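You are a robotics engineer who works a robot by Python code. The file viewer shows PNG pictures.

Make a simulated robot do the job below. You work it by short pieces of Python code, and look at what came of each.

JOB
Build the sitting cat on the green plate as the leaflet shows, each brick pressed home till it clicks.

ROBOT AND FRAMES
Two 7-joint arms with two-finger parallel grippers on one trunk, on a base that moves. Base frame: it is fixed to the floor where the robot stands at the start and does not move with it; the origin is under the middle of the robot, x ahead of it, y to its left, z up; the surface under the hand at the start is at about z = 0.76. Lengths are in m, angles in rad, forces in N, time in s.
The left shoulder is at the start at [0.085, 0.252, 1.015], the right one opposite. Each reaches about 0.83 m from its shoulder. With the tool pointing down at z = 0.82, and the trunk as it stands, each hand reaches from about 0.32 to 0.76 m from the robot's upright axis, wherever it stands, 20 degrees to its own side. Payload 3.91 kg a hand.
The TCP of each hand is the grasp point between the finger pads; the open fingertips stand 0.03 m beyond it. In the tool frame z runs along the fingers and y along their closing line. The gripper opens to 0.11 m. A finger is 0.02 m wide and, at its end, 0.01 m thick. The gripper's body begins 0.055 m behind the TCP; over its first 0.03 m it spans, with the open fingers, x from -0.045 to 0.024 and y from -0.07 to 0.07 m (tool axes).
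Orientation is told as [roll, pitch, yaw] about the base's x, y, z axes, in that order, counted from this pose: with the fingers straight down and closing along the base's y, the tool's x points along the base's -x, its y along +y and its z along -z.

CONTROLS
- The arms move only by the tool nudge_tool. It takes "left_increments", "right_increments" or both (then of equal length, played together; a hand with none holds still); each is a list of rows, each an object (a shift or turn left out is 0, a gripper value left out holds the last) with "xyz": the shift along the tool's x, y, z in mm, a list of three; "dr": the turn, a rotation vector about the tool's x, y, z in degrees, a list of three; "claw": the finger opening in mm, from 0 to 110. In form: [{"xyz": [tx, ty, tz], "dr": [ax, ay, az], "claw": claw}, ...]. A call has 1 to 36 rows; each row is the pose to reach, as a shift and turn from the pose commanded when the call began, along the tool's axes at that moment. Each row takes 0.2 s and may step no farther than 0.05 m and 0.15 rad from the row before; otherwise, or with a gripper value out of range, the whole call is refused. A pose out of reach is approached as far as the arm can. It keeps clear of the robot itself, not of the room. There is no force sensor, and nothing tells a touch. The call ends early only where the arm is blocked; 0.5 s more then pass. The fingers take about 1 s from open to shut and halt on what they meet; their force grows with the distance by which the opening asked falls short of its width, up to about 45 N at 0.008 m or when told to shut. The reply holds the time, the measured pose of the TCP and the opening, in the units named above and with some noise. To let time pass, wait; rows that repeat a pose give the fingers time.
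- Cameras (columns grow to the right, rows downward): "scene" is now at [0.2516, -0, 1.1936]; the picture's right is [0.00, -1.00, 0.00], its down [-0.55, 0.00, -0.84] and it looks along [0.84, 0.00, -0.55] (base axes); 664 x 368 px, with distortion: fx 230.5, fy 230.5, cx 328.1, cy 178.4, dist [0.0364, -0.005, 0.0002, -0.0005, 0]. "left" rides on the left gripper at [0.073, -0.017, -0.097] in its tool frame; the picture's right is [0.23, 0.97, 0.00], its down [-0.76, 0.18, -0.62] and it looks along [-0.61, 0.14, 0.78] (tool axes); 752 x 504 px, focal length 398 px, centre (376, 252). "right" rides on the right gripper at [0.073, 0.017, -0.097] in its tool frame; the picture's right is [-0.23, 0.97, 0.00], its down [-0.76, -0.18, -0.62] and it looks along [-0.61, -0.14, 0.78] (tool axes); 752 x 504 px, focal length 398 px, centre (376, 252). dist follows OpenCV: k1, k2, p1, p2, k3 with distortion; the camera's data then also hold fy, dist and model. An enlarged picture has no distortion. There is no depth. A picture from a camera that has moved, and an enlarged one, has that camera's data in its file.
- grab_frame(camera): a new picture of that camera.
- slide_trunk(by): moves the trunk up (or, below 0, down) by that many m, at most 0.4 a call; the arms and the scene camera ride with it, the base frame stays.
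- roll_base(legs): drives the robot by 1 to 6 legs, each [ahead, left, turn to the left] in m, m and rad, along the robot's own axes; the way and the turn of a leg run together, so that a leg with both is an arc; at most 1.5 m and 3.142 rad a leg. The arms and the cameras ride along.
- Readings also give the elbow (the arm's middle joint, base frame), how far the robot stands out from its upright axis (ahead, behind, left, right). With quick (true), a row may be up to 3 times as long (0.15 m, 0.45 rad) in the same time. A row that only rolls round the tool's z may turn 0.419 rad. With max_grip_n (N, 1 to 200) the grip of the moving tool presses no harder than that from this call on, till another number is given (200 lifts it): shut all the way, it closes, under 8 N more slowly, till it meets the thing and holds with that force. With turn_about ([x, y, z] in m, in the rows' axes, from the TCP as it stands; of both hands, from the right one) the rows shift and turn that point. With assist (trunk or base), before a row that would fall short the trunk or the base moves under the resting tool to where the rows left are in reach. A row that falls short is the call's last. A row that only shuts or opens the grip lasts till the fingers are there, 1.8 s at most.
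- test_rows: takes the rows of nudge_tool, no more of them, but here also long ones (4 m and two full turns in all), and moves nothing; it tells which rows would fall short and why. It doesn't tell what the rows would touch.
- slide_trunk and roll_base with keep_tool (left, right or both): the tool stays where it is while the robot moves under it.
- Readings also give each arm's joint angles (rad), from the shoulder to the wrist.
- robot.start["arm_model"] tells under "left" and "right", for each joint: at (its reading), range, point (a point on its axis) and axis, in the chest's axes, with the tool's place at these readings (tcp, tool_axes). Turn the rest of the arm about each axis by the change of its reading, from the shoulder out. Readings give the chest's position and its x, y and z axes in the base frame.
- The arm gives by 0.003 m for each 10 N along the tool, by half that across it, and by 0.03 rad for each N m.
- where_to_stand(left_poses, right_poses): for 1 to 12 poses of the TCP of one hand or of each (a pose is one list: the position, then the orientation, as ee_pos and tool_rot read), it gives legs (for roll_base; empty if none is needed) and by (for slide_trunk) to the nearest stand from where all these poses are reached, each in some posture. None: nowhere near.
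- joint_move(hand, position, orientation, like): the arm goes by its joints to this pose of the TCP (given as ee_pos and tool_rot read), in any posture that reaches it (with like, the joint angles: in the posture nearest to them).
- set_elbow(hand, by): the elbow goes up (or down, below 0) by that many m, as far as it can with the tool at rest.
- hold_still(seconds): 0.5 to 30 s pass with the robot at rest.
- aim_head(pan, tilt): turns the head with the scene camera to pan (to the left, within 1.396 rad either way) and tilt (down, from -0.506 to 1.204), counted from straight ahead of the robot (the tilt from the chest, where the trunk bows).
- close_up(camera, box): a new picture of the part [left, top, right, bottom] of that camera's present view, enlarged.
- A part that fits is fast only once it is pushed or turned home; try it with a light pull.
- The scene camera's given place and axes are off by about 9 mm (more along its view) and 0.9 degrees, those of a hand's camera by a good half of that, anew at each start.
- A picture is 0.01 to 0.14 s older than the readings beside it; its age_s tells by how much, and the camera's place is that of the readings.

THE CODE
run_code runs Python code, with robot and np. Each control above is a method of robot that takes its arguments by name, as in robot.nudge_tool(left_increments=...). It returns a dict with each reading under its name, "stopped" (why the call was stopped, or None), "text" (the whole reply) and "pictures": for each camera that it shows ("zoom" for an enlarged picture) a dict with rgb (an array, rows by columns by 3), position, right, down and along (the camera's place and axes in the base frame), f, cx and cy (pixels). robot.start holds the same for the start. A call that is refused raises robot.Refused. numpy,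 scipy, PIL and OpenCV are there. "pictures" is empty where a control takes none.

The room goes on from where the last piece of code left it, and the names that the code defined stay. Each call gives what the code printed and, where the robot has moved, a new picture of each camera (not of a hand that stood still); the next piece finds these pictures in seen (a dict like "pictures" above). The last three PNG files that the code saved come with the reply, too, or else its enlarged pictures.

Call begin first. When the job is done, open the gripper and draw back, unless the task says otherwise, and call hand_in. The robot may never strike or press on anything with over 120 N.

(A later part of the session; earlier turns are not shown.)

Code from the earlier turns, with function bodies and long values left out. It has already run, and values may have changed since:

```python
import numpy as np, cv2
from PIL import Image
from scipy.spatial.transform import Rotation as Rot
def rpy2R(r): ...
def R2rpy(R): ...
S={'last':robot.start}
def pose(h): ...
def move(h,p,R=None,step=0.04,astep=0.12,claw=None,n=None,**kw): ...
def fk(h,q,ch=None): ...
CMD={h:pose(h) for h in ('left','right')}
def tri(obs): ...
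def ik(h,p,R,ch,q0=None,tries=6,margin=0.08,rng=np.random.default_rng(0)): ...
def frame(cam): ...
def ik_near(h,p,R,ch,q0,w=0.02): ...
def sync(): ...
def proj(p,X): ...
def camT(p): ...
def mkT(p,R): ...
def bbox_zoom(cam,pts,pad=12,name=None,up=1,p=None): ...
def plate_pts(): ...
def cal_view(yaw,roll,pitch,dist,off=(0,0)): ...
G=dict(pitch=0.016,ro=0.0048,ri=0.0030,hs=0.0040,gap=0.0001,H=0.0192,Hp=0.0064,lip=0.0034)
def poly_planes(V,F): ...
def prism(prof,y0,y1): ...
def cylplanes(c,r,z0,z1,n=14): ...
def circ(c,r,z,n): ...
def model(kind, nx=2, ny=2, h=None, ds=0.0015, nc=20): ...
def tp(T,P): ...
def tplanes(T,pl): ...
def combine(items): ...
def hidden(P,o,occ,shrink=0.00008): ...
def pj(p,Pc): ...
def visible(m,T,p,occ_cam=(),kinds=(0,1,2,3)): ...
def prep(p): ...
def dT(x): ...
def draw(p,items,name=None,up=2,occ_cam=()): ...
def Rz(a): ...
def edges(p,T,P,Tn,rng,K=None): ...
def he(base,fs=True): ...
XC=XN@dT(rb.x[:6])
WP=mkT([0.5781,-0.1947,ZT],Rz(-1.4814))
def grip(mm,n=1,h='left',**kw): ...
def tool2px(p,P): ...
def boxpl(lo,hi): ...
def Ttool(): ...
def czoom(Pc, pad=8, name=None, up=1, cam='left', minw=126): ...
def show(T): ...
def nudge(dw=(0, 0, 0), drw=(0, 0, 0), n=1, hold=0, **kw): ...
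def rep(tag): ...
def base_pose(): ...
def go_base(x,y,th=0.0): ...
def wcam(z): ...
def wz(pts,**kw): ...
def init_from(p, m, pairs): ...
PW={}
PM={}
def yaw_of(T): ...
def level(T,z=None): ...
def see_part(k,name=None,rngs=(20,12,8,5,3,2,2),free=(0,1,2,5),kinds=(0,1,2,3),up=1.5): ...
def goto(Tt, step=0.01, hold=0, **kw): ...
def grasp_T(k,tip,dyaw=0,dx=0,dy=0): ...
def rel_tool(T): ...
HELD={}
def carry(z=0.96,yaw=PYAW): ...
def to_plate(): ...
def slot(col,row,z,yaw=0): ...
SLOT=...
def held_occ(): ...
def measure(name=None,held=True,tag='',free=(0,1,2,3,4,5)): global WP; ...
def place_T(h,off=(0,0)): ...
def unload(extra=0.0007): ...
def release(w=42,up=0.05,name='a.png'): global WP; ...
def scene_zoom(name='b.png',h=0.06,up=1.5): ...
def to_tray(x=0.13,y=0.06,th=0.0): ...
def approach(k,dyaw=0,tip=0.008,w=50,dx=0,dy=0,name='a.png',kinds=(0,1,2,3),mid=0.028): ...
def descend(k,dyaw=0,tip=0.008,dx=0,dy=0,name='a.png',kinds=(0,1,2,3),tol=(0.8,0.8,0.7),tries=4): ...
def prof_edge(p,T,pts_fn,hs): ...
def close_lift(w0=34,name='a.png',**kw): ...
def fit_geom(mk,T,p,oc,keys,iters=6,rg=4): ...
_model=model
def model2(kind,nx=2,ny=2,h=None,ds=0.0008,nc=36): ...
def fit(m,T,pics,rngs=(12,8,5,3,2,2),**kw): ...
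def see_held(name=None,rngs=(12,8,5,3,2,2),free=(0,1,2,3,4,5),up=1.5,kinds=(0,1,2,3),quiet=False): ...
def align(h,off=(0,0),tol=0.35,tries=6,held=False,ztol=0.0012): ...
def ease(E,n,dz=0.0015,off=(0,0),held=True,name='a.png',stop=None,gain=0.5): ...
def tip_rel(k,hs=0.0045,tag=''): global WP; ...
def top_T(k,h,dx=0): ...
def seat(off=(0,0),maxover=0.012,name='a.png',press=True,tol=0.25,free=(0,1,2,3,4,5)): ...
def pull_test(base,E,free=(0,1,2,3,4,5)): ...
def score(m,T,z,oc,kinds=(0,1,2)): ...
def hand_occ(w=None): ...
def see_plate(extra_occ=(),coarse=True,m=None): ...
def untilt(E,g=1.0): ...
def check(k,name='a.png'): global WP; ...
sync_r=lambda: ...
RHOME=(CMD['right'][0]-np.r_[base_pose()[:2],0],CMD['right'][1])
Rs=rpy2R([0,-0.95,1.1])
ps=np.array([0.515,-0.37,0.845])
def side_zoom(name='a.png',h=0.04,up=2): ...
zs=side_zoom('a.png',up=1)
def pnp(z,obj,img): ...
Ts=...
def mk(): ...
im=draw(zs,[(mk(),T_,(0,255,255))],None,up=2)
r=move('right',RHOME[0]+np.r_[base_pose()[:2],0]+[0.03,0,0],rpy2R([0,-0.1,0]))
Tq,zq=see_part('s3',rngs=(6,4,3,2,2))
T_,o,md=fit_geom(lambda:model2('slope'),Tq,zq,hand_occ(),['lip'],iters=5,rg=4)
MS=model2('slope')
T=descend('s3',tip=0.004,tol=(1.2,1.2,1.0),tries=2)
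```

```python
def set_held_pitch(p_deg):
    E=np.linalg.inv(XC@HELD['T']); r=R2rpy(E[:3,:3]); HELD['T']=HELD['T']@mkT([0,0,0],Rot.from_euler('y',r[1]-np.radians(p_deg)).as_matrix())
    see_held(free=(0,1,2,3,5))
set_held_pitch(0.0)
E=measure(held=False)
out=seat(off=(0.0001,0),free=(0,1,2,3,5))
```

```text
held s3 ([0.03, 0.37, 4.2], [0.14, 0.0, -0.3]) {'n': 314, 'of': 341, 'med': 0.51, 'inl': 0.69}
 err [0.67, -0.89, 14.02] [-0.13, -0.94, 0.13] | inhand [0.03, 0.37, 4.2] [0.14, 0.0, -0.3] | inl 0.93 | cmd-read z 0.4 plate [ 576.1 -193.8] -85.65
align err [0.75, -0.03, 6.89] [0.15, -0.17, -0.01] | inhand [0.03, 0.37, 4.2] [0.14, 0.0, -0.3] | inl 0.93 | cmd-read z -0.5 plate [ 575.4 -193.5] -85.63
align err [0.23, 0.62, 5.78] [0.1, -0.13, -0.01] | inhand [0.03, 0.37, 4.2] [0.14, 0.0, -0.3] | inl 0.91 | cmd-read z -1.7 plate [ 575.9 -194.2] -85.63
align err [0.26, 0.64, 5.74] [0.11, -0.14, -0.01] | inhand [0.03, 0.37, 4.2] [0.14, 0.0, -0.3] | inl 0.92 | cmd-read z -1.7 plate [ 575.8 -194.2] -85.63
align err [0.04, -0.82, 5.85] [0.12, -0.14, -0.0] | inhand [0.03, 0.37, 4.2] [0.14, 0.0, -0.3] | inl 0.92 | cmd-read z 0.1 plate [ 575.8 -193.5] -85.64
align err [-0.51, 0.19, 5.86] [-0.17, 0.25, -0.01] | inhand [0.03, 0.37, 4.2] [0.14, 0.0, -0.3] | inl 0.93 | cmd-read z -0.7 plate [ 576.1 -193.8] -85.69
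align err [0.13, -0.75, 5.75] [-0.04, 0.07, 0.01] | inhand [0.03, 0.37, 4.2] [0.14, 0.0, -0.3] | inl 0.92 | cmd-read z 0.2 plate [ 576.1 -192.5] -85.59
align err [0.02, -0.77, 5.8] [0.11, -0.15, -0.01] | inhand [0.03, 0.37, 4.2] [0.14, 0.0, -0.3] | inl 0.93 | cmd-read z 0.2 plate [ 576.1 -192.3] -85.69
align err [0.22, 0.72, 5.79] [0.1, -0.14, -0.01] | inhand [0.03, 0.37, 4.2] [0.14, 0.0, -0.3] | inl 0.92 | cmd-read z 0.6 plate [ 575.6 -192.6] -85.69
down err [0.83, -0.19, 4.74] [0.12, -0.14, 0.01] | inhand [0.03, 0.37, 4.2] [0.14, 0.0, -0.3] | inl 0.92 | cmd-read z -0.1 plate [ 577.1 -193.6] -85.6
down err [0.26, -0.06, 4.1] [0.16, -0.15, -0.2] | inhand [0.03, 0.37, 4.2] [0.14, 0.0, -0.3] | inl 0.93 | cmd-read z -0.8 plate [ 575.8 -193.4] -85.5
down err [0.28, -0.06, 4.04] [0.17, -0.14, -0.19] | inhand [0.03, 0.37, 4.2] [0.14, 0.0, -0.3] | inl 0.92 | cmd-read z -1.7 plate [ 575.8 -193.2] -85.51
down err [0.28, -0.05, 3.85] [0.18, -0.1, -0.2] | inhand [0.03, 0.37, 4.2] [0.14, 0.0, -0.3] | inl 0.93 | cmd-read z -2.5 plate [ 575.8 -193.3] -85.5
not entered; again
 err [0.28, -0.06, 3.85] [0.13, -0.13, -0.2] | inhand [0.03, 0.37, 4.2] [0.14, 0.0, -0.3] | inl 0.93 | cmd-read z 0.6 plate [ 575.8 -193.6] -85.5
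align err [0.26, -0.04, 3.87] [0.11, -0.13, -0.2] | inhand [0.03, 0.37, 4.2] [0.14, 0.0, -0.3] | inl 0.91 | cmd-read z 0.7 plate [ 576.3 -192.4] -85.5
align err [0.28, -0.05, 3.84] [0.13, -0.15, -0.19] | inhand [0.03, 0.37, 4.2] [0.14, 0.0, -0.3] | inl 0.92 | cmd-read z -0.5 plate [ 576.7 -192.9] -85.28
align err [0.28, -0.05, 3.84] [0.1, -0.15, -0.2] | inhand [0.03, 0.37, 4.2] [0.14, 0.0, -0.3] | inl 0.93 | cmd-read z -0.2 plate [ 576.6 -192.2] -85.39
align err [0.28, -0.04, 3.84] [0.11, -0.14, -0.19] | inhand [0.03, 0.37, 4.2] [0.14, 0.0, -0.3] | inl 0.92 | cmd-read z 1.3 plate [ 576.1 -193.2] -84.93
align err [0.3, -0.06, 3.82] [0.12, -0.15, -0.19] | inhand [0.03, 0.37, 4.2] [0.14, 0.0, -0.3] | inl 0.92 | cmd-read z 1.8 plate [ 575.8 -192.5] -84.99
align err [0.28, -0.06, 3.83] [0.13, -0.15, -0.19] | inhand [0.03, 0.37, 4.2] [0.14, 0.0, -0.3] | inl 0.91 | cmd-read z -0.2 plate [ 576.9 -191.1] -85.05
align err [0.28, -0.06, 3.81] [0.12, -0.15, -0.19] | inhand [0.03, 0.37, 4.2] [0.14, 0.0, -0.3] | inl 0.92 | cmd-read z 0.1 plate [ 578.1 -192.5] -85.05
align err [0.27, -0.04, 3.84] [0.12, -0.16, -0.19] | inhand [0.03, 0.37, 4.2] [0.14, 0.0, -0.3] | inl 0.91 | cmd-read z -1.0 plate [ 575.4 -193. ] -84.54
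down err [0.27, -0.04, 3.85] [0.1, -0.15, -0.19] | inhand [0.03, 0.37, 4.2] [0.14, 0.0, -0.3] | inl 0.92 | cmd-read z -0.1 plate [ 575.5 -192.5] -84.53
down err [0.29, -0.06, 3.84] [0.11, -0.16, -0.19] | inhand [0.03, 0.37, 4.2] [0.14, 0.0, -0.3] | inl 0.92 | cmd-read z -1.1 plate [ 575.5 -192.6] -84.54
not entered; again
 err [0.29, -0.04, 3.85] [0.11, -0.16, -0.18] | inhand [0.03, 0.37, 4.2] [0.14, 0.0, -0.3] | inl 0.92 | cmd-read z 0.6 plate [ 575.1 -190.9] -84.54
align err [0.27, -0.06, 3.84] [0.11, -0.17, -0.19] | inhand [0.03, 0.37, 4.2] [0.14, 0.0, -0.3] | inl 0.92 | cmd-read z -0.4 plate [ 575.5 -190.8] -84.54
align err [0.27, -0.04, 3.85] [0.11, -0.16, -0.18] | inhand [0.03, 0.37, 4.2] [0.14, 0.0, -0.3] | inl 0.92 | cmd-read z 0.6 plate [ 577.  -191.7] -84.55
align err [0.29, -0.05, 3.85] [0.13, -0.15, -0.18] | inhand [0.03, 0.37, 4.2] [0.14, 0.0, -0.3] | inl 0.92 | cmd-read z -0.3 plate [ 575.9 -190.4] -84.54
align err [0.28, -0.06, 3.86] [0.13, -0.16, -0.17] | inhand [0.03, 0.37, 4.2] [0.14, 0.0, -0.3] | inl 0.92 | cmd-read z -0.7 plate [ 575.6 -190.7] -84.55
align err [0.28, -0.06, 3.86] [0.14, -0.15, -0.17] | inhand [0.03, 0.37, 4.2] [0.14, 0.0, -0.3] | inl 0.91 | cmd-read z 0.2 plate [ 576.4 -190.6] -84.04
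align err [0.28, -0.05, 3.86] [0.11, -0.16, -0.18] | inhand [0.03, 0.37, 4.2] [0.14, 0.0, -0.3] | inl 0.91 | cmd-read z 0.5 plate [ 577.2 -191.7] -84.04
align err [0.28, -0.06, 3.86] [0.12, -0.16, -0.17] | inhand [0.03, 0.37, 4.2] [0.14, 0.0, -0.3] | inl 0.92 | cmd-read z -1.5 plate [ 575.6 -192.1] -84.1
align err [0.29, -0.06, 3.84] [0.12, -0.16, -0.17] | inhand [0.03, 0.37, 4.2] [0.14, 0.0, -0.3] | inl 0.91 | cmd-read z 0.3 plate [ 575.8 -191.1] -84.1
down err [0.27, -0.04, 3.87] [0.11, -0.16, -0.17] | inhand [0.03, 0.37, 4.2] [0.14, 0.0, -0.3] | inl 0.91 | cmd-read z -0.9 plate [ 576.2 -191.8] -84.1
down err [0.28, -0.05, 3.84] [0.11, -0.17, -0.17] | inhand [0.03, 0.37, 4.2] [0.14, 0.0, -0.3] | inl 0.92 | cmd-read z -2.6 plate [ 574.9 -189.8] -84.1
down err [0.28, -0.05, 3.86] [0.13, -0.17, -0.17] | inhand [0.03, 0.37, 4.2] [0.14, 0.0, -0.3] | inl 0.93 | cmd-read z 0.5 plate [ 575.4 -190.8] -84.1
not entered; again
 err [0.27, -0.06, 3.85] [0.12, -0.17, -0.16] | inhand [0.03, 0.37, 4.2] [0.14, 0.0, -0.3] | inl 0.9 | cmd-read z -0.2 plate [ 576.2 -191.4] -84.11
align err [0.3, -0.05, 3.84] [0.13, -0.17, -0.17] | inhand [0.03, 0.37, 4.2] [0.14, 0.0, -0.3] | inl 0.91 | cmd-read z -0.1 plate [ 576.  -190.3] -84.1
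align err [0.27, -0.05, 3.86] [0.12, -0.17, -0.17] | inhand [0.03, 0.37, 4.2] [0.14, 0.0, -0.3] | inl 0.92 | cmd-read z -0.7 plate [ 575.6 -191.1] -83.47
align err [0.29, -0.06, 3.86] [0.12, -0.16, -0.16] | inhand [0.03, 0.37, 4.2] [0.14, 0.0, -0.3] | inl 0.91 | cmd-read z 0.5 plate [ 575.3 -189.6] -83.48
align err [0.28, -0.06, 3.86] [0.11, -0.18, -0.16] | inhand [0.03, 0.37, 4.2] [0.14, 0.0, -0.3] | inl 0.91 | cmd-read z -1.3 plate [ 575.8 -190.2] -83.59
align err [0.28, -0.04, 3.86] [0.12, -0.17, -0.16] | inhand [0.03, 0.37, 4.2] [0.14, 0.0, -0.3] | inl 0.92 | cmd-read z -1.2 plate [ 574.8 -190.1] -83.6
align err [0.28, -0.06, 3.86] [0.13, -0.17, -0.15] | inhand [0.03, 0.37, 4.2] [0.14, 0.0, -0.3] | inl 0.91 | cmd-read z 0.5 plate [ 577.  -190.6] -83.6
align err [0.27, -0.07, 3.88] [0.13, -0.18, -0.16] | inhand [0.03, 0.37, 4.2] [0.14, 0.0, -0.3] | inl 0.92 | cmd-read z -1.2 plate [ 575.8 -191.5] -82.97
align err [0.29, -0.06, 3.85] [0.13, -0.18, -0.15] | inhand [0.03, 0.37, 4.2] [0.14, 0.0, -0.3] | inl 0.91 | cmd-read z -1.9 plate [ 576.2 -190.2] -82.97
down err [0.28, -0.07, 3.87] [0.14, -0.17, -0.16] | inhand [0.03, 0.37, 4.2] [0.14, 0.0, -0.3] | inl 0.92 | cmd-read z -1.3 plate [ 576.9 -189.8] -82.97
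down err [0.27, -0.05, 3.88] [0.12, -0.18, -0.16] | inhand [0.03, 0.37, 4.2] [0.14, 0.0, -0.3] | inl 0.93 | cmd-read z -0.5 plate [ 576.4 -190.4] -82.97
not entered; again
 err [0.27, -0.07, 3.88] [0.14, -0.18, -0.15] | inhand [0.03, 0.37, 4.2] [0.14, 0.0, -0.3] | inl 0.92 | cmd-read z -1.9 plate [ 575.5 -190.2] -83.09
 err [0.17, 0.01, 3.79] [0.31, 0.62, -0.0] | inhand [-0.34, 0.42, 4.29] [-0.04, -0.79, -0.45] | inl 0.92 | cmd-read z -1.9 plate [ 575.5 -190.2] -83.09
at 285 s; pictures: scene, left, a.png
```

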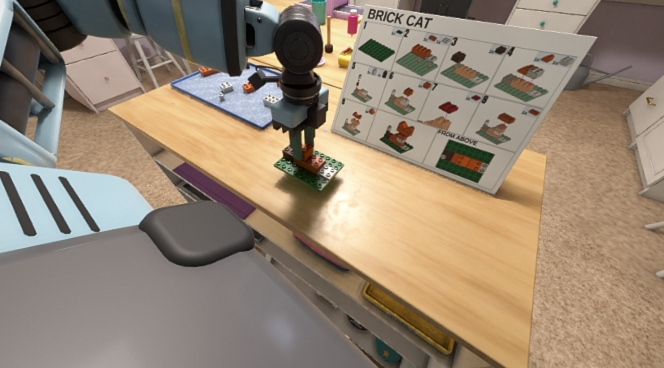

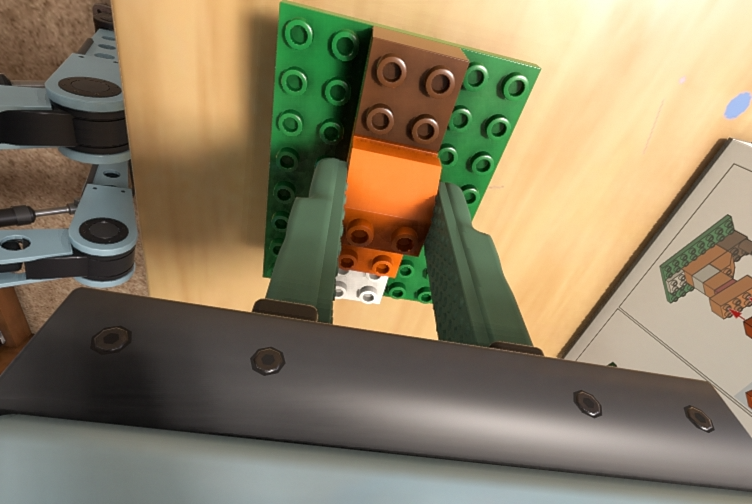

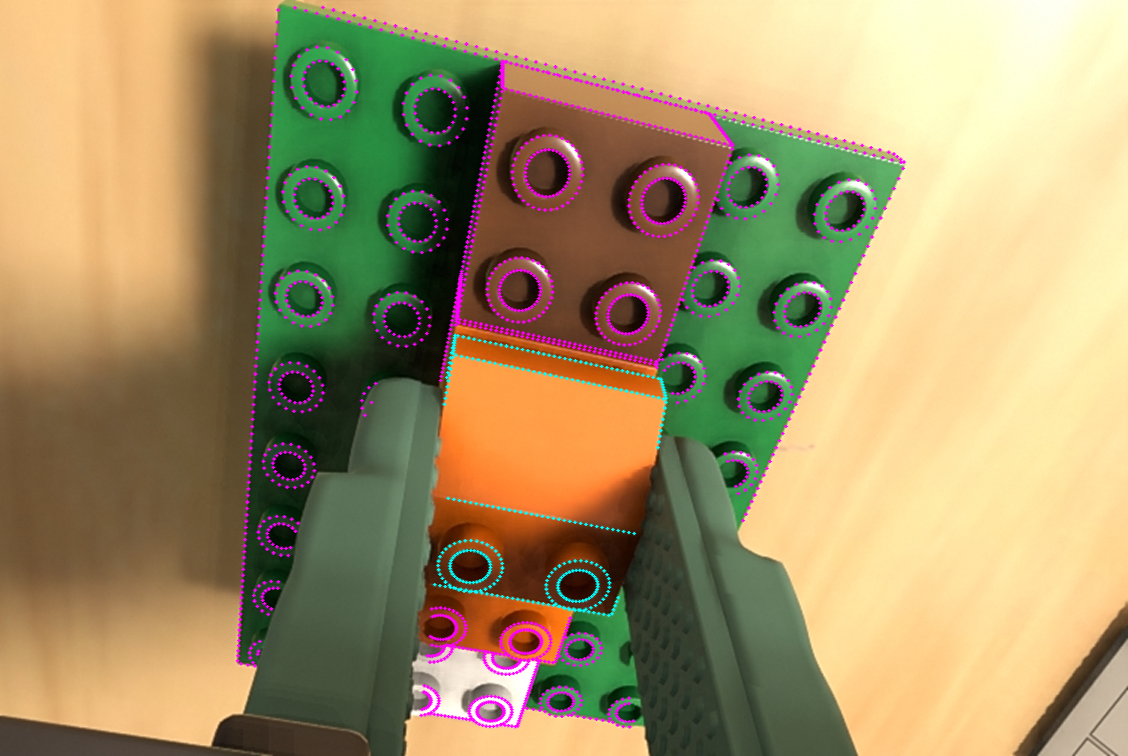

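```python
print(show(WP)); set_held_pitch(0.0)
dz=WP[2,3]-0.760
nudge([0,0,-(dz-0.004)],n=8,hold=1); E=measure(held=False); print(show(WP))
for i in range(8):
    z0=WP[2,3]; nudge([0,0,-0.001],hold=1); E=measure(held=False,tag='set down'); print(round(WP[2,3]*1000,1))
    if E[2,3]<0.0035 or WP[2,3]<0.7598: break
scene_zoom('a.png');
```

```text
([575.47, -190.16, 792.99], [-2.25, 2.31, -83.09])
held s3 ([0.04, 0.35, 4.2], [0.21, 0.0, -0.26]) {'n': 330, 'of': 341, 'med': 0.41, 'inl': 0.78}
 err [-0.25, -1.42, -23.45] [-0.87, 2.1, -0.23] | inhand [0.04, 0.35, 4.2] [0.21, 0.0, -0.26] | inl 0.16 | cmd-read z -1.6 plate [ 578.8 -190.3] -82.99
([578.76, -190.28, 791.54], [-1.28, 0.15, -82.99])
set down err [1.21, -2.9, -30.09] [-1.64, 2.14, -0.33] | inhand [0.04, 0.35, 4.2] [0.21, 0.0, -0.26] | inl 0.14 | cmd-read z -1.2 plate [ 580.6 -188.9] -82.81
796.8
at 288 s; pictures: scene, left, a.png
```

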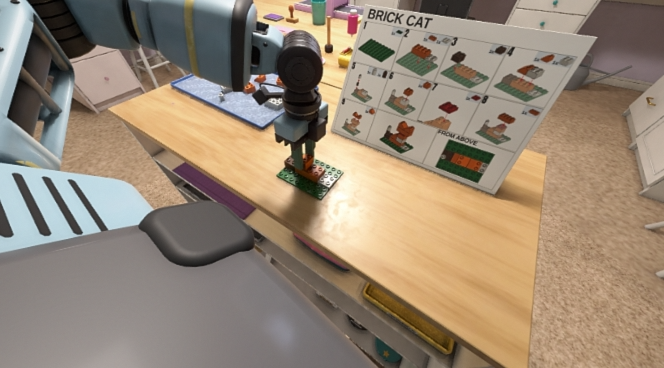

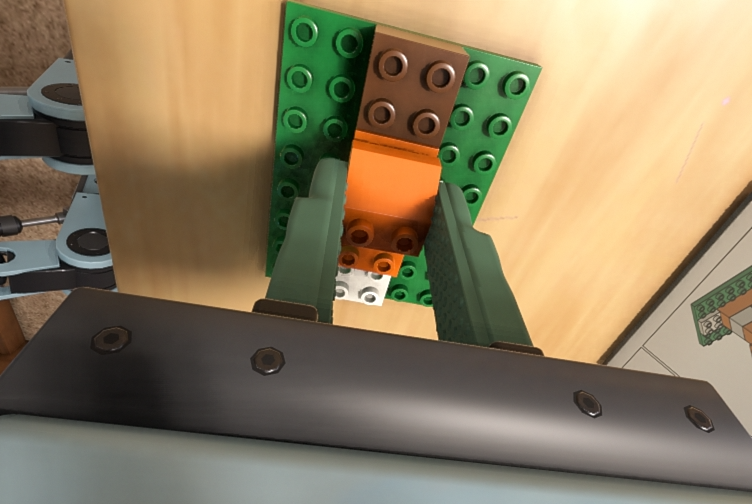

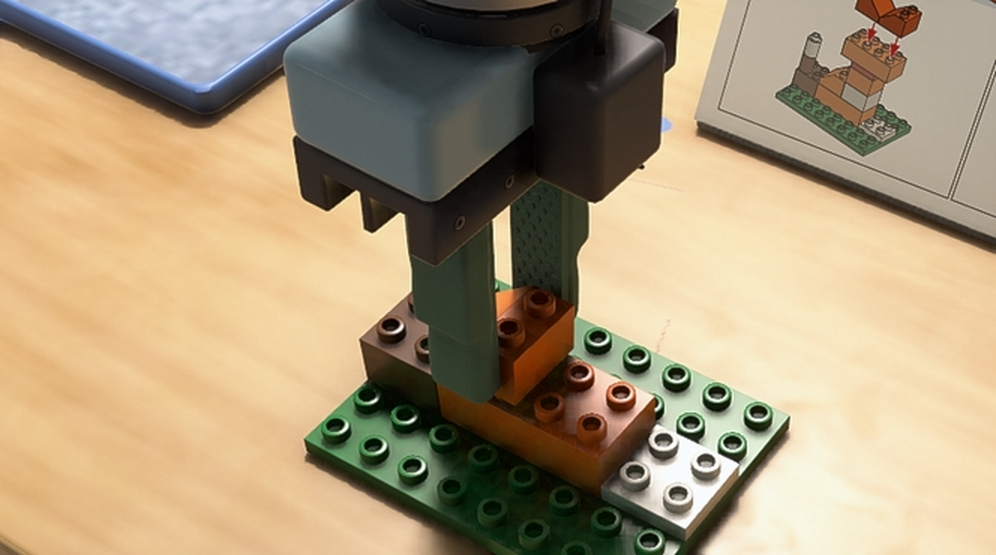

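```python
print(S['last']['left_ee_pos'],S['last']['left_tool_rot'],CMD['left'][0],np.round(R2rpy(CMD['left'][1]),3))
WP=Ttool()@XC@HELD['T']@np.linalg.inv(SLOT['s3']@mkT([0,0,0.00385],np.eye(3))); print(show(WP))
E=measure(held=False); print(S['pinfo'],show(WP))
E=measure('a.png',held=False); print(S['pinfo'],show(WP))
```

```text
[0.5776, -0.1757, 0.8265] [-0.033, 0.036, -1.456] [ 0.57619598 -0.17636981  0.82530573] [-0.03   0.039 -1.457]
([576.58, -189.57, 762.37], [-2.09, 2.07, -83.16])
 err [1.28, -0.39, 6.14] [-2.12, 2.16, -0.25] | inhand [0.04, 0.35, 4.2] [0.21, 0.0, -0.26] | inl 0.93 | cmd-read z -1.2 plate [ 578.1 -189.2] -82.91
{'n': 872, 'of': 913, 'med': 0.22, 'inl': 0.93, 'sc': [0.84, 0.84, 0.84, 0.84]} ([578.09, -189.23, 760.65], [0.03, -0.09, -82.91])
 err [1.29, -0.37, 6.15] [-2.13, 2.16, -0.25] | inhand [0.04, 0.35, 4.2] [0.21, 0.0, -0.26] | inl 0.93 | cmd-read z -1.2 plate [ 578.1 -189.2] -82.91
{'n': 852, 'of': 901, 'med': 0.2, 'inl': 0.93, 'sc': [0.86, 0.86, 0.86, 0.86]} ([578.08, -189.23, 760.63], [0.04, -0.09, -82.91])
at 288 s; pictures: a.png
```

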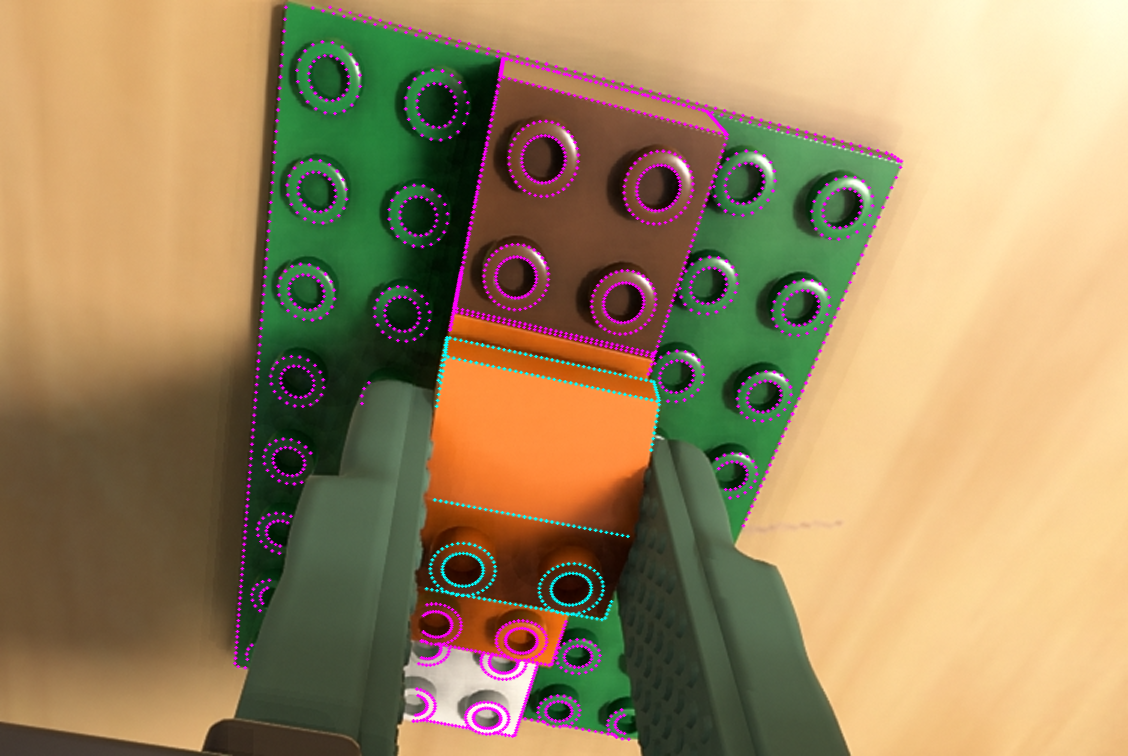

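```python
import io,contextlib
def qmeasure(**kw):
    with contextlib.redirect_stdout(io.StringIO()): E=measure(**kw)
    if S['pinfo']['inl']<0.6: raise RuntimeError('plate fit lost %s'%S['pinfo'])
    return E
def fmt(E): 
    a,b=show(E); return '(%.2f %.2f %.2f|%.1f %.1f %.1f)'%(*a,*b)
def place_T(h,off=(0,0)): return level(WP)@SLOT[HELD['k']]@mkT([off[0],off[1],h],np.eye(3))@np.linalg.inv(XC@HELD['T'])
def align(h,off=(0,0),tol=0.35,tries=6,held=False,ztol=0.0012):
    log=[]
    for i in range(tries):
        Tt=WP@SLOT[HELD['k']]@mkT([off[0],off[1],h],np.eye(3))@np.linalg.inv(XC@HELD['T']); Tm=Ttool()
        Tb=Tm@XC@HELD['T']; tgt=WP@SLOT[HELD['k']]@mkT([off[0],off[1],h],np.eye(3))
        dr=Rot.from_matrix(Tt[:3,:3]@Tm[:3,:3].T).as_rotvec()
        dr=dr*(0.8 if np.linalg.norm(dr)>0.008 else 0)       # leave turns under half a degree alone
        db=tgt[:3,3]-Tb[:3,3]; g=1.0 if np.linalg.norm(db)>0.002 else 0.55
        r=Tm[:3,3]-Tb[:3,3]; dw=db*g+Rot.from_rotvec(dr).as_matrix()@r-r
        nudge(dw,dr,n=max(1,int(np.ceil(np.linalg.norm(dw)/0.005))),hold=1)
        E=qmeasure(held=held); log.append(fmt(E))
        if WP[2,3]>0.7635: print(log); raise RuntimeError('plate lifted')
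        if np.hypot(E[0,3]-off[0],E[1,3]-off[1])*1000<tol and abs(E[2,3]-h)<ztol and np.linalg.norm(Rot.from_matrix(E[:3,:3]).as_rotvec())<0.014: break
    print('align',' '.join(log)); return E
def enter(off=(0,0),tol=0.35,h=0.006,lim=0.004):
    E=align(h,off,tol=tol,tries=6,ztol=0.0009)
    base=CMD['left'][0][2]-E[2,3]; log=[]; bs=[base]
    for i in range(9):
        c=-0.3*(WP@SLOT[HELD['k']])[:3,:3]@np.array([E[0,3]-off[0],E[1,3]-off[1],0])*(E[2,3]>0.0042)
        nudge([c[0],c[1],-0.001],hold=1); E=qmeasure(held=False)
        if E[2,3]>0.005: bs.append(CMD['left'][0][2]-E[2,3]); base=np.mean(bs)
        over=base-(CMD['left'][0][2]-E[2,3]); log.append(fmt(E)+'o%.1f'%(over*1000))
        if E[2,3]<0.0035 or over>lim: break
    print('enter',' '.join(log)); return E,base
def press(base,maxover=0.011,name='a.png',free=(0,1,2,3,4,5),held=True,home=0.001,extra=0.003):
    log=[]
    for i in range(14):
        nudge([0,0,-0.0015],hold=1); E=qmeasure(free=free,held=held); over=base-(CMD['left'][0][2]-E[2,3]); log.append(fmt(E)+'o%.1f'%(over*1000))
        if E[2,3]<home or over>maxover: break
    print('press',' '.join(log))
    if E[2,3]<home: nudge([0,0,-extra],n=2,hold=2)
    E=measure(name,tag='end',free=free,held=held); return E
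E=align(0.009,(0.0002,0),tol=0.8,tries=3)
E,base=enter((0.0002,0))
if E[2,3]<0.004: E=press(base,free=(0,1,2,3,5))
else: measure('a.png',held=False)
```

```text
align (1.01 -0.15 9.49|0.0 0.4 -0.2) (0.25 0.55 9.28|-0.3 0.2 0.1)
align (0.67 -0.27 6.21|-0.3 0.3 0.1) (-0.08 -0.90 6.11|-0.3 0.2 0.1) (-0.22 0.37 5.43|-0.3 0.2 0.1) (-0.26 0.19 5.51|-0.3 0.2 0.1) (1.08 -0.17 6.63|-0.3 0.2 0.1) (0.29 -0.58 5.56|-0.3 0.2 0.1)
enter (0.07 0.49 5.01|-0.3 0.2 0.1)o0.2 (0.25 -0.07 4.21|-0.3 0.2 -0.0)o0.4 (0.26 -0.07 4.08|-0.3 0.2 -0.0)o1.3 (0.27 -0.08 3.83|-0.2 0.2 -0.1)o2.0 (0.28 -0.07 3.72|-0.2 0.3 -0.1)o2.9 (0.28 -0.07 3.71|-0.2 0.3 -0.1)o3.9 (0.27 -0.05 3.56|-0.2 0.3 -0.1)o4.8
press (0.25 -0.04 2.07|-0.2 0.3 -0.1)o4.8 (0.30 0.10 0.56|0.1 0.3 0.1)o4.8
end err [0.28, 0.14, 0.43] [0.12, 0.27, 0.06] | inhand [-0.02, 0.4, 4.28] [-0.01, 0.0, -0.36] | inl 0.91 | cmd-read z -7.4 plate [ 577.6 -189.4] -82.94
at 299 s; pictures: scene, left, a.png
```

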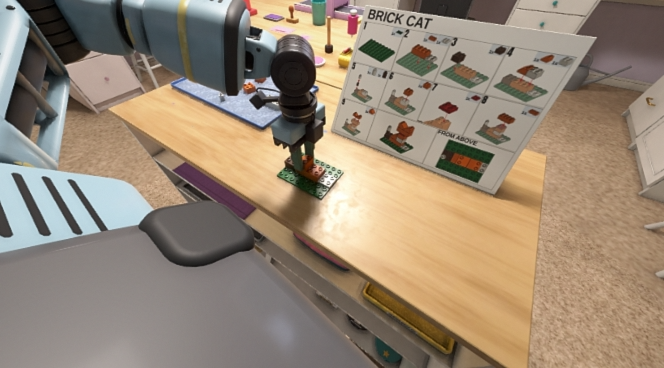

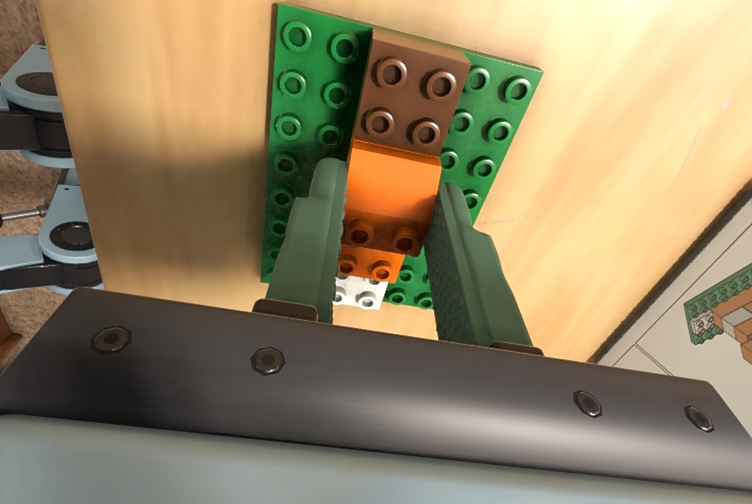

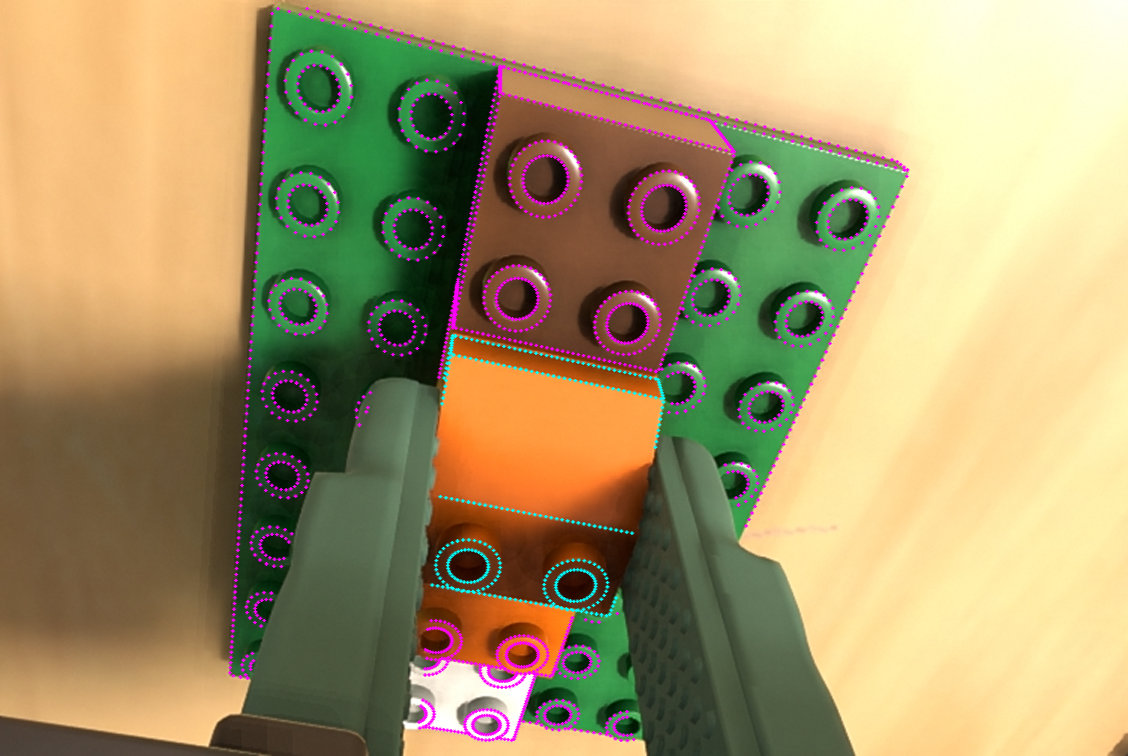

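```python
def finish(base,w=42,more=0.002,name='b.png',free=(0,1,2,3,4,5),held=True):
    if more: nudge([0,0,-more],hold=2)
    E=measure(tag='firm',free=free,held=held)
    nudge([0,0,base+E[2,3]-CMD['left'][0][2]-0.0008],n=3,hold=1); measure(tag='unloaded',free=free,held=held)
    return release(w=w,up=0.05,name=name)
E=finish(base,free=(0,1,2,3,5))
PYAW=yaw_of(WP)
to_tray(0.13,0.0)
PW['w22']=PW['w22']@mkT([0,0,0],Rz(-np.pi/2)); print(show(PW['w22']))
T=approach('w22',w=45,mid=0.03)
```

```text
firm err [0.24, 0.17, 0.18] [0.16, 0.11, 0.1] | inhand [-0.02, 0.43, 4.27] [-0.06, 0.0, -0.41] | inl 0.91 | cmd-read z -9.1 plate [ 577.7 -189.4] -82.71
unloaded err [0.23, 0.17, 0.19] [0.16, 0.07, 0.1] | inhand [-0.02, 0.41, 4.27] [-0.06, -0.0, -0.41] | inl 0.92 | cmd-read z -0.6 plate [ 577.4 -190. ] -82.77
grip 0.0417
check s3 ([-0.18, -0.36, 0.97], [-1.23, 0.13, -0.93]) {'n': 436, 'of': 464, 'med': 0.58, 'inl': 0.7} plate ([578.26, -190.19, 759.62], [-0.09, -0.13, -82.81]) 0.93
left at [ 0.5787 -0.173   0.9309] rpy [0.002, -0.002, -1.45] err mm [3.5 0.5 0.9] grip 0.0417
left at [ 0.5599 -0.2087  0.9604] rpy [0.003, 0.003, -1.484] err mm [-0.4  0.8  0.4] grip 0.0417
base [0.1308, -0.0007, 0.01] hand [0.5768, 0.3136, 0.9617] [0.002, 0.002, -1.479] t 309.9
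([680.97, 292.12, 762.7], [0.0, 0.0, -101.3])
left at [0.6846 0.2912 0.9201] rpy [-0.003, 0.003, -1.765] err mm [ 3.6 -0.9  0.1] grip 0.0446
w22 ([679.86, 290.86, 762.7], [0.0, 0.0, -101.5]) {'n': 536, 'of': 591, 'med': 0.65, 'inl': 0.66}
w22 ([679.85, 292.09, 763.99], [0.0, 0.0, -101.54]) {'n': 539, 'of': 591, 'med': 0.36, 'inl': 0.8}
([-0.75, 1.13, 29.61], [0.0, -0.17, -0.1])
at 314 s; pictures: scene, right, left, b.png, a.png
```

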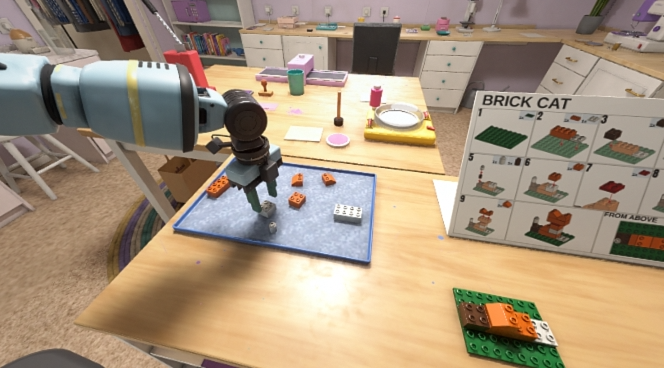

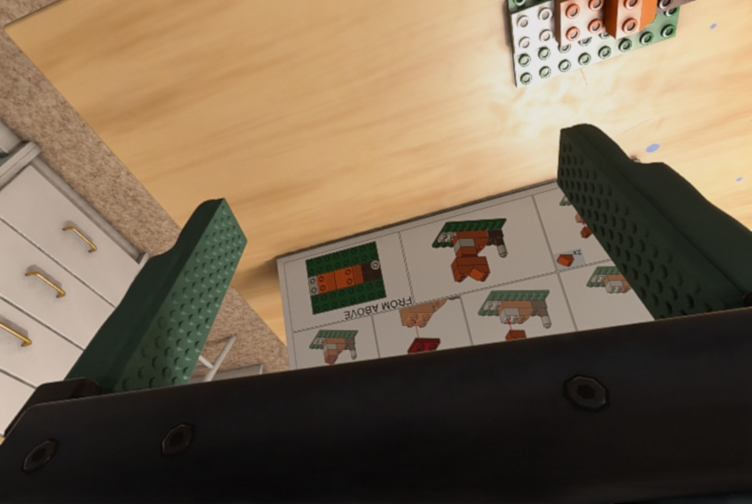

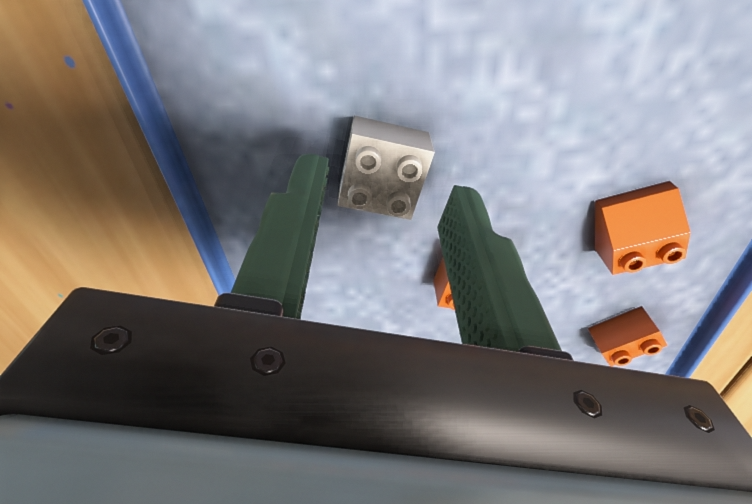

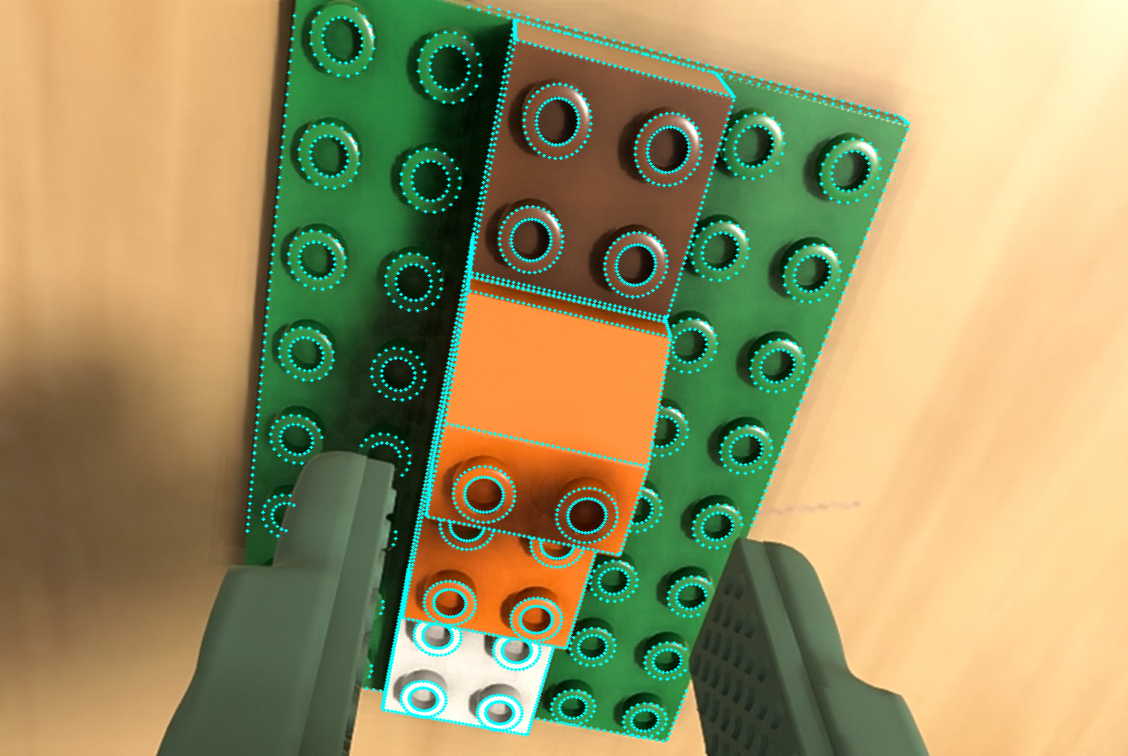

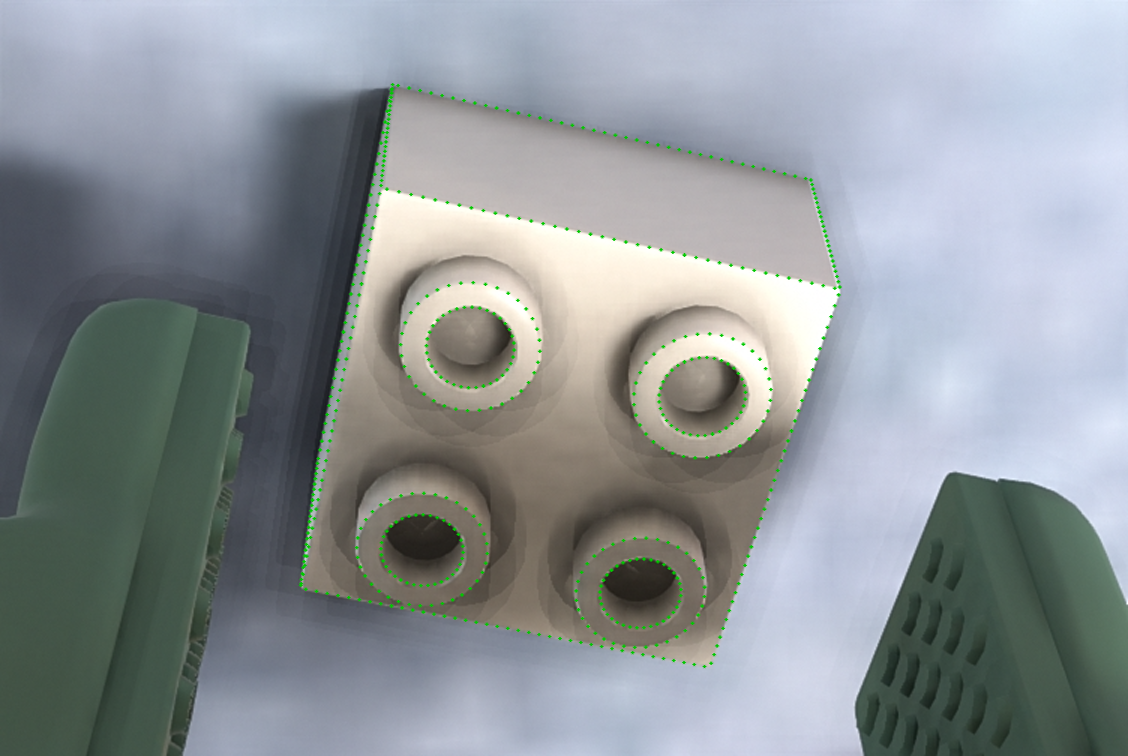

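```python
T=descend('w22',tip=0.005,tol=(1.2,1.2,1.2),tries=2,name=None)
close_lift(name=None)
to_plate()
goto(place_T(0.045,(0.002,0)),step=0.03,hold=1); E=measure()
E=align(0.027,(0.002,0),tol=0.9,tries=3)
E=align(0.009,(0.0015,0),tol=0.8,tries=2)
E,base=enter((0.0003,0))
if E[2,3]<0.004: E=press(base)
else: measure('a.png',held=False)
```

```text
w22 ([679.56, 291.72, 762.93], [0.0, 0.0, -101.52]) {'n': 506, 'of': 591, 'med': 0.32, 'inl': 0.76}
([-0.19, 0.0, 9.37], [-0.0, -0.17, -0.13])
w22 ([679.01, 290.99, 764.54], [0.0, 0.0, -101.42]) {'n': 509, 'of': 591, 'med': 0.3, 'inl': 0.77}
([-0.05, 0.18, 4.96], [0.17, 0.34, 0.23])
grip 0.0338
grip 0.0301
held w22 ([-0.15, 0.3, 4.87], [0.47, 0.32, -0.17]) {'n': 380, 'of': 474, 'med': 0.27, 'inl': 0.71}
held w22 ([-0.18, 0.31, 4.89], [0.39, 0.2, -0.21]) {'n': 429, 'of': 474, 'med': 0.23, 'inl': 0.82}
width 0.0301
left at [0.6776 0.291  0.9303] rpy [0.003, 0.006, -1.766] err mm [-1.5 -0.8  0.3] grip 0.0301
left at [0.5776 0.3121 0.9606] rpy [0.004, -0.002, -1.486] err mm [-0.8 -0.4  0.6] grip 0.0301
base [0.1062, -0.5226, 0.002] hand [0.5575, -0.2087, 0.96] [0.0, -0.001, -1.483] t 326.8
 err [3.45, -1.79, 44.88] [0.06, -0.38, 0.03] | inhand [-0.18, 0.33, 4.87] [0.44, 0.15, -0.1] | inl 0.9 | cmd-read z -0.6 plate [ 578.6 -188.2] -82.84
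align (1.40 0.72 26.90|0.1 -0.4 0.0) (1.46 0.76 26.99|0.0 -0.4 0.0) (1.78 0.28 26.42|0.0 -0.4 0.0)
align (1.29 0.10 8.98|-0.0 -0.3 -0.0)
align (0.69 -0.31 6.23|-0.0 -0.4 0.0) (0.83 -0.13 6.24|0.0 -0.4 0.0) (-0.22 0.09 6.26|0.0 -0.4 -0.0) (-0.23 0.14 6.27|0.0 -0.4 -0.0) (1.29 -0.12 6.29|0.0 -0.3 -0.1) (0.68 0.68 6.21|0.0 -0.4 -0.0)
enter (0.63 0.67 5.10|0.0 -0.4 -0.0)o-0.1 (-0.16 0.14 5.03|0.0 -0.4 -0.0)o0.6 (-0.02 0.06 4.17|-0.0 -0.3 -0.1)o0.7 (0.03 -0.07 3.66|0.1 -0.3 -0.1)o1.2 (0.03 -0.06 3.61|0.1 -0.4 -0.1)o2.2 (0.03 -0.04 3.37|0.0 -0.3 -0.1)o2.9
press (0.04 -0.04 3.08|0.2 -0.2 -0.2)o4.1 (0.07 0.01 2.11|0.2 -0.2 -0.2)o4.7 (0.09 0.06 0.68|0.3 -0.2 -0.2)o4.7
end err [-0.03, -0.03, 0.4] [0.27, -0.11, -0.18] | inhand [-0.17, 0.37, 4.82] [0.37, 0.05, -0.11] | inl 0.89 | cmd-read z -9.2 plate [ 579.  -188.3] -82.74
at 342 s; pictures: scene, right, left, a.png
```

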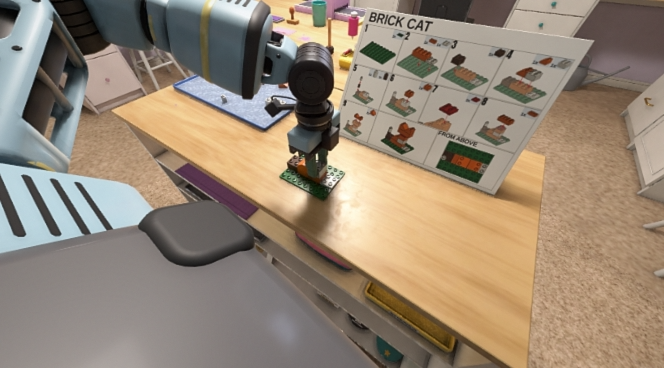

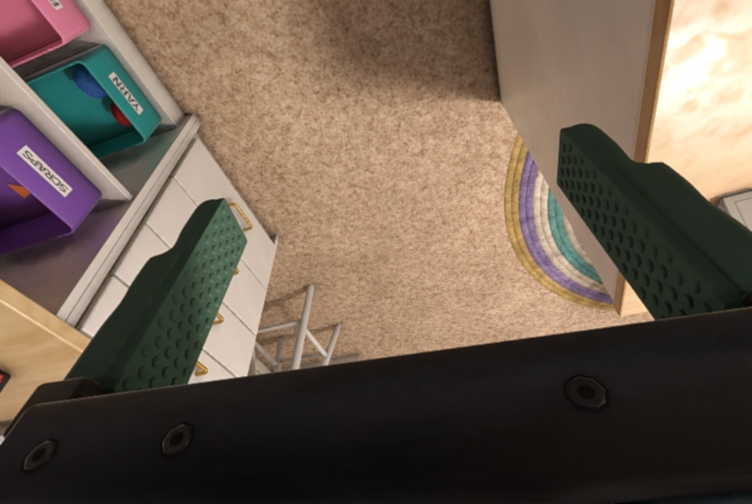

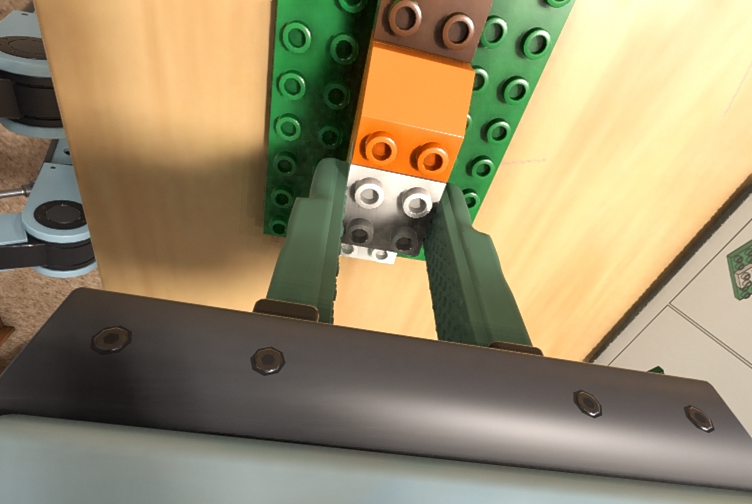

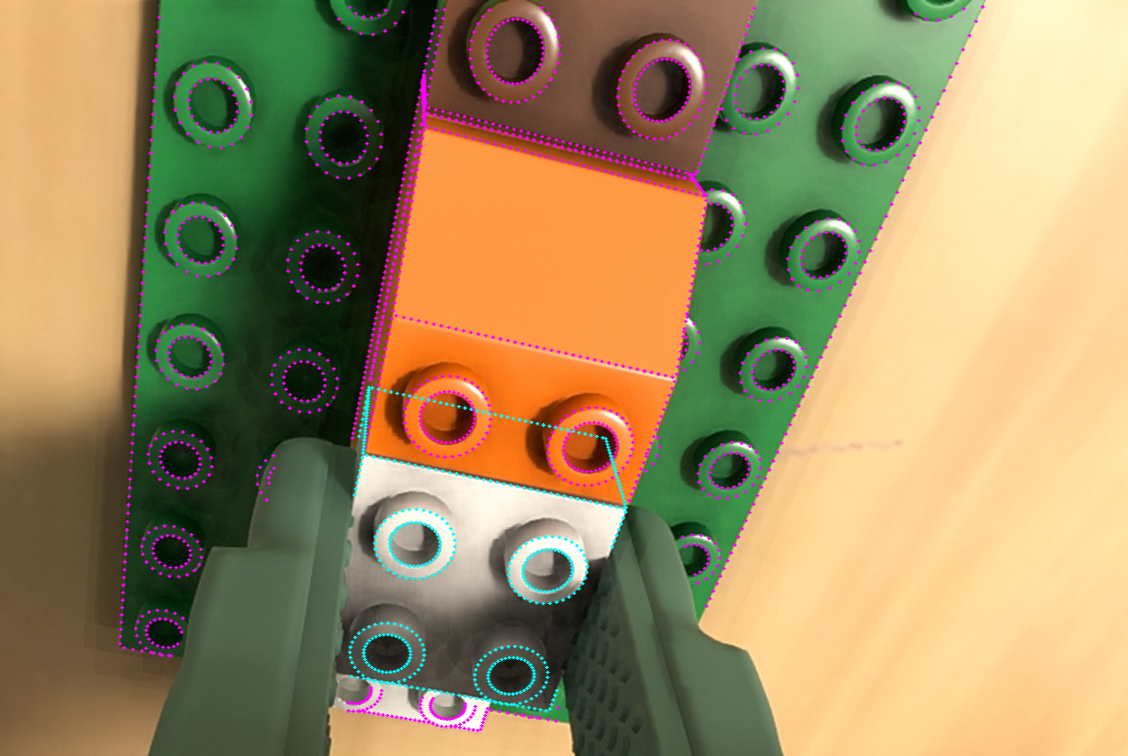

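```python
E=finish(base,name=None)
def tip_rel(k,hs=0.0045,tag=''):
    global WP
    Tp,info,z=see_plate(); WP=Ttool()@XC@Tp
    if info['inl']<0.6: raise RuntimeError('plate fit lost')
    E=np.linalg.inv(XC@Tp@mkT(SLOT[k][:3,3],np.eye(3))); e=E[:3,3]-[0,0,0.03+PM[k]['h']+hs]
    print(tag,'tip over seat',np.round(e*1000,2),'cmd-read z',round((CMD['left'][0][2]-pose('left')[0][2])*1000,1),info['inl'])
    return e
k='wpl'; grip(5,4)
goto(top_T(k,0.055,0.004),step=0.01,hold=1); e=tip_rel(k)
goto(top_T(k,0.02,0.003),step=0.008,hold=1); e=tip_rel(k)
goto(top_T(k,0.004,0.002),step=0.005,hold=1); e=tip_rel(k)
b0=CMD['left'][0][2]-e[2]
nudge([0,0,b0-0.004-CMD['left'][0][2]],n=4,hold=1); e=tip_rel(k)
for i in range(2):
    nudge([0,0,-0.003],n=2,hold=2); e=tip_rel(k)
nudge([0,0,0.014],n=3); nudge([0,0,0.06],n=3); scene_zoom('a.png',h=0.07);
```

```text
firm err [0.04, -0.01, 0.23] [0.19, 0.04, -0.23] | inhand [-0.21, 0.36, 4.89] [0.34, 0.09, -0.05] | inl 0.88 | cmd-read z -11.1 plate [ 579.  -188.4] -82.74
unloaded err [0.04, 0.02, 0.21] [0.21, -0.02, -0.23] | inhand [-0.22, 0.36, 4.91] [0.28, 0.1, -0.06] | inl 0.89 | cmd-read z -2.6 plate [ 579.  -188.5] -82.73
grip 0.042
check w22 ([-0.02, -0.43, 0.34], [-0.9, 0.06, -0.47]) {'n': 459, 'of': 533, 'med': 0.44, 'inl': 0.7} plate ([577.4, -189.42, 759.97], [-0.1, -0.01, -82.48]) 0.92
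grip 0.0046
 tip over seat [ 4.260e+00 -5.000e-02  5.503e+01] cmd-read z -1.5 0.91
 tip over seat [ 2.97 -0.39 20.75] cmd-read z -2.0 0.9
 tip over seat [1.9  0.22 3.6 ] cmd-read z -1.0 0.93
 tip over seat [ 1.77  0.4  -0.2 ] cmd-read z -3.7 0.91
 tip over seat [ 1.78  0.31 -0.23] cmd-read z -6.7 0.92
 tip over seat [ 1.81  0.26 -0.27] cmd-read z -9.7 0.92
at 357 s; pictures: scene, left, a.png
```

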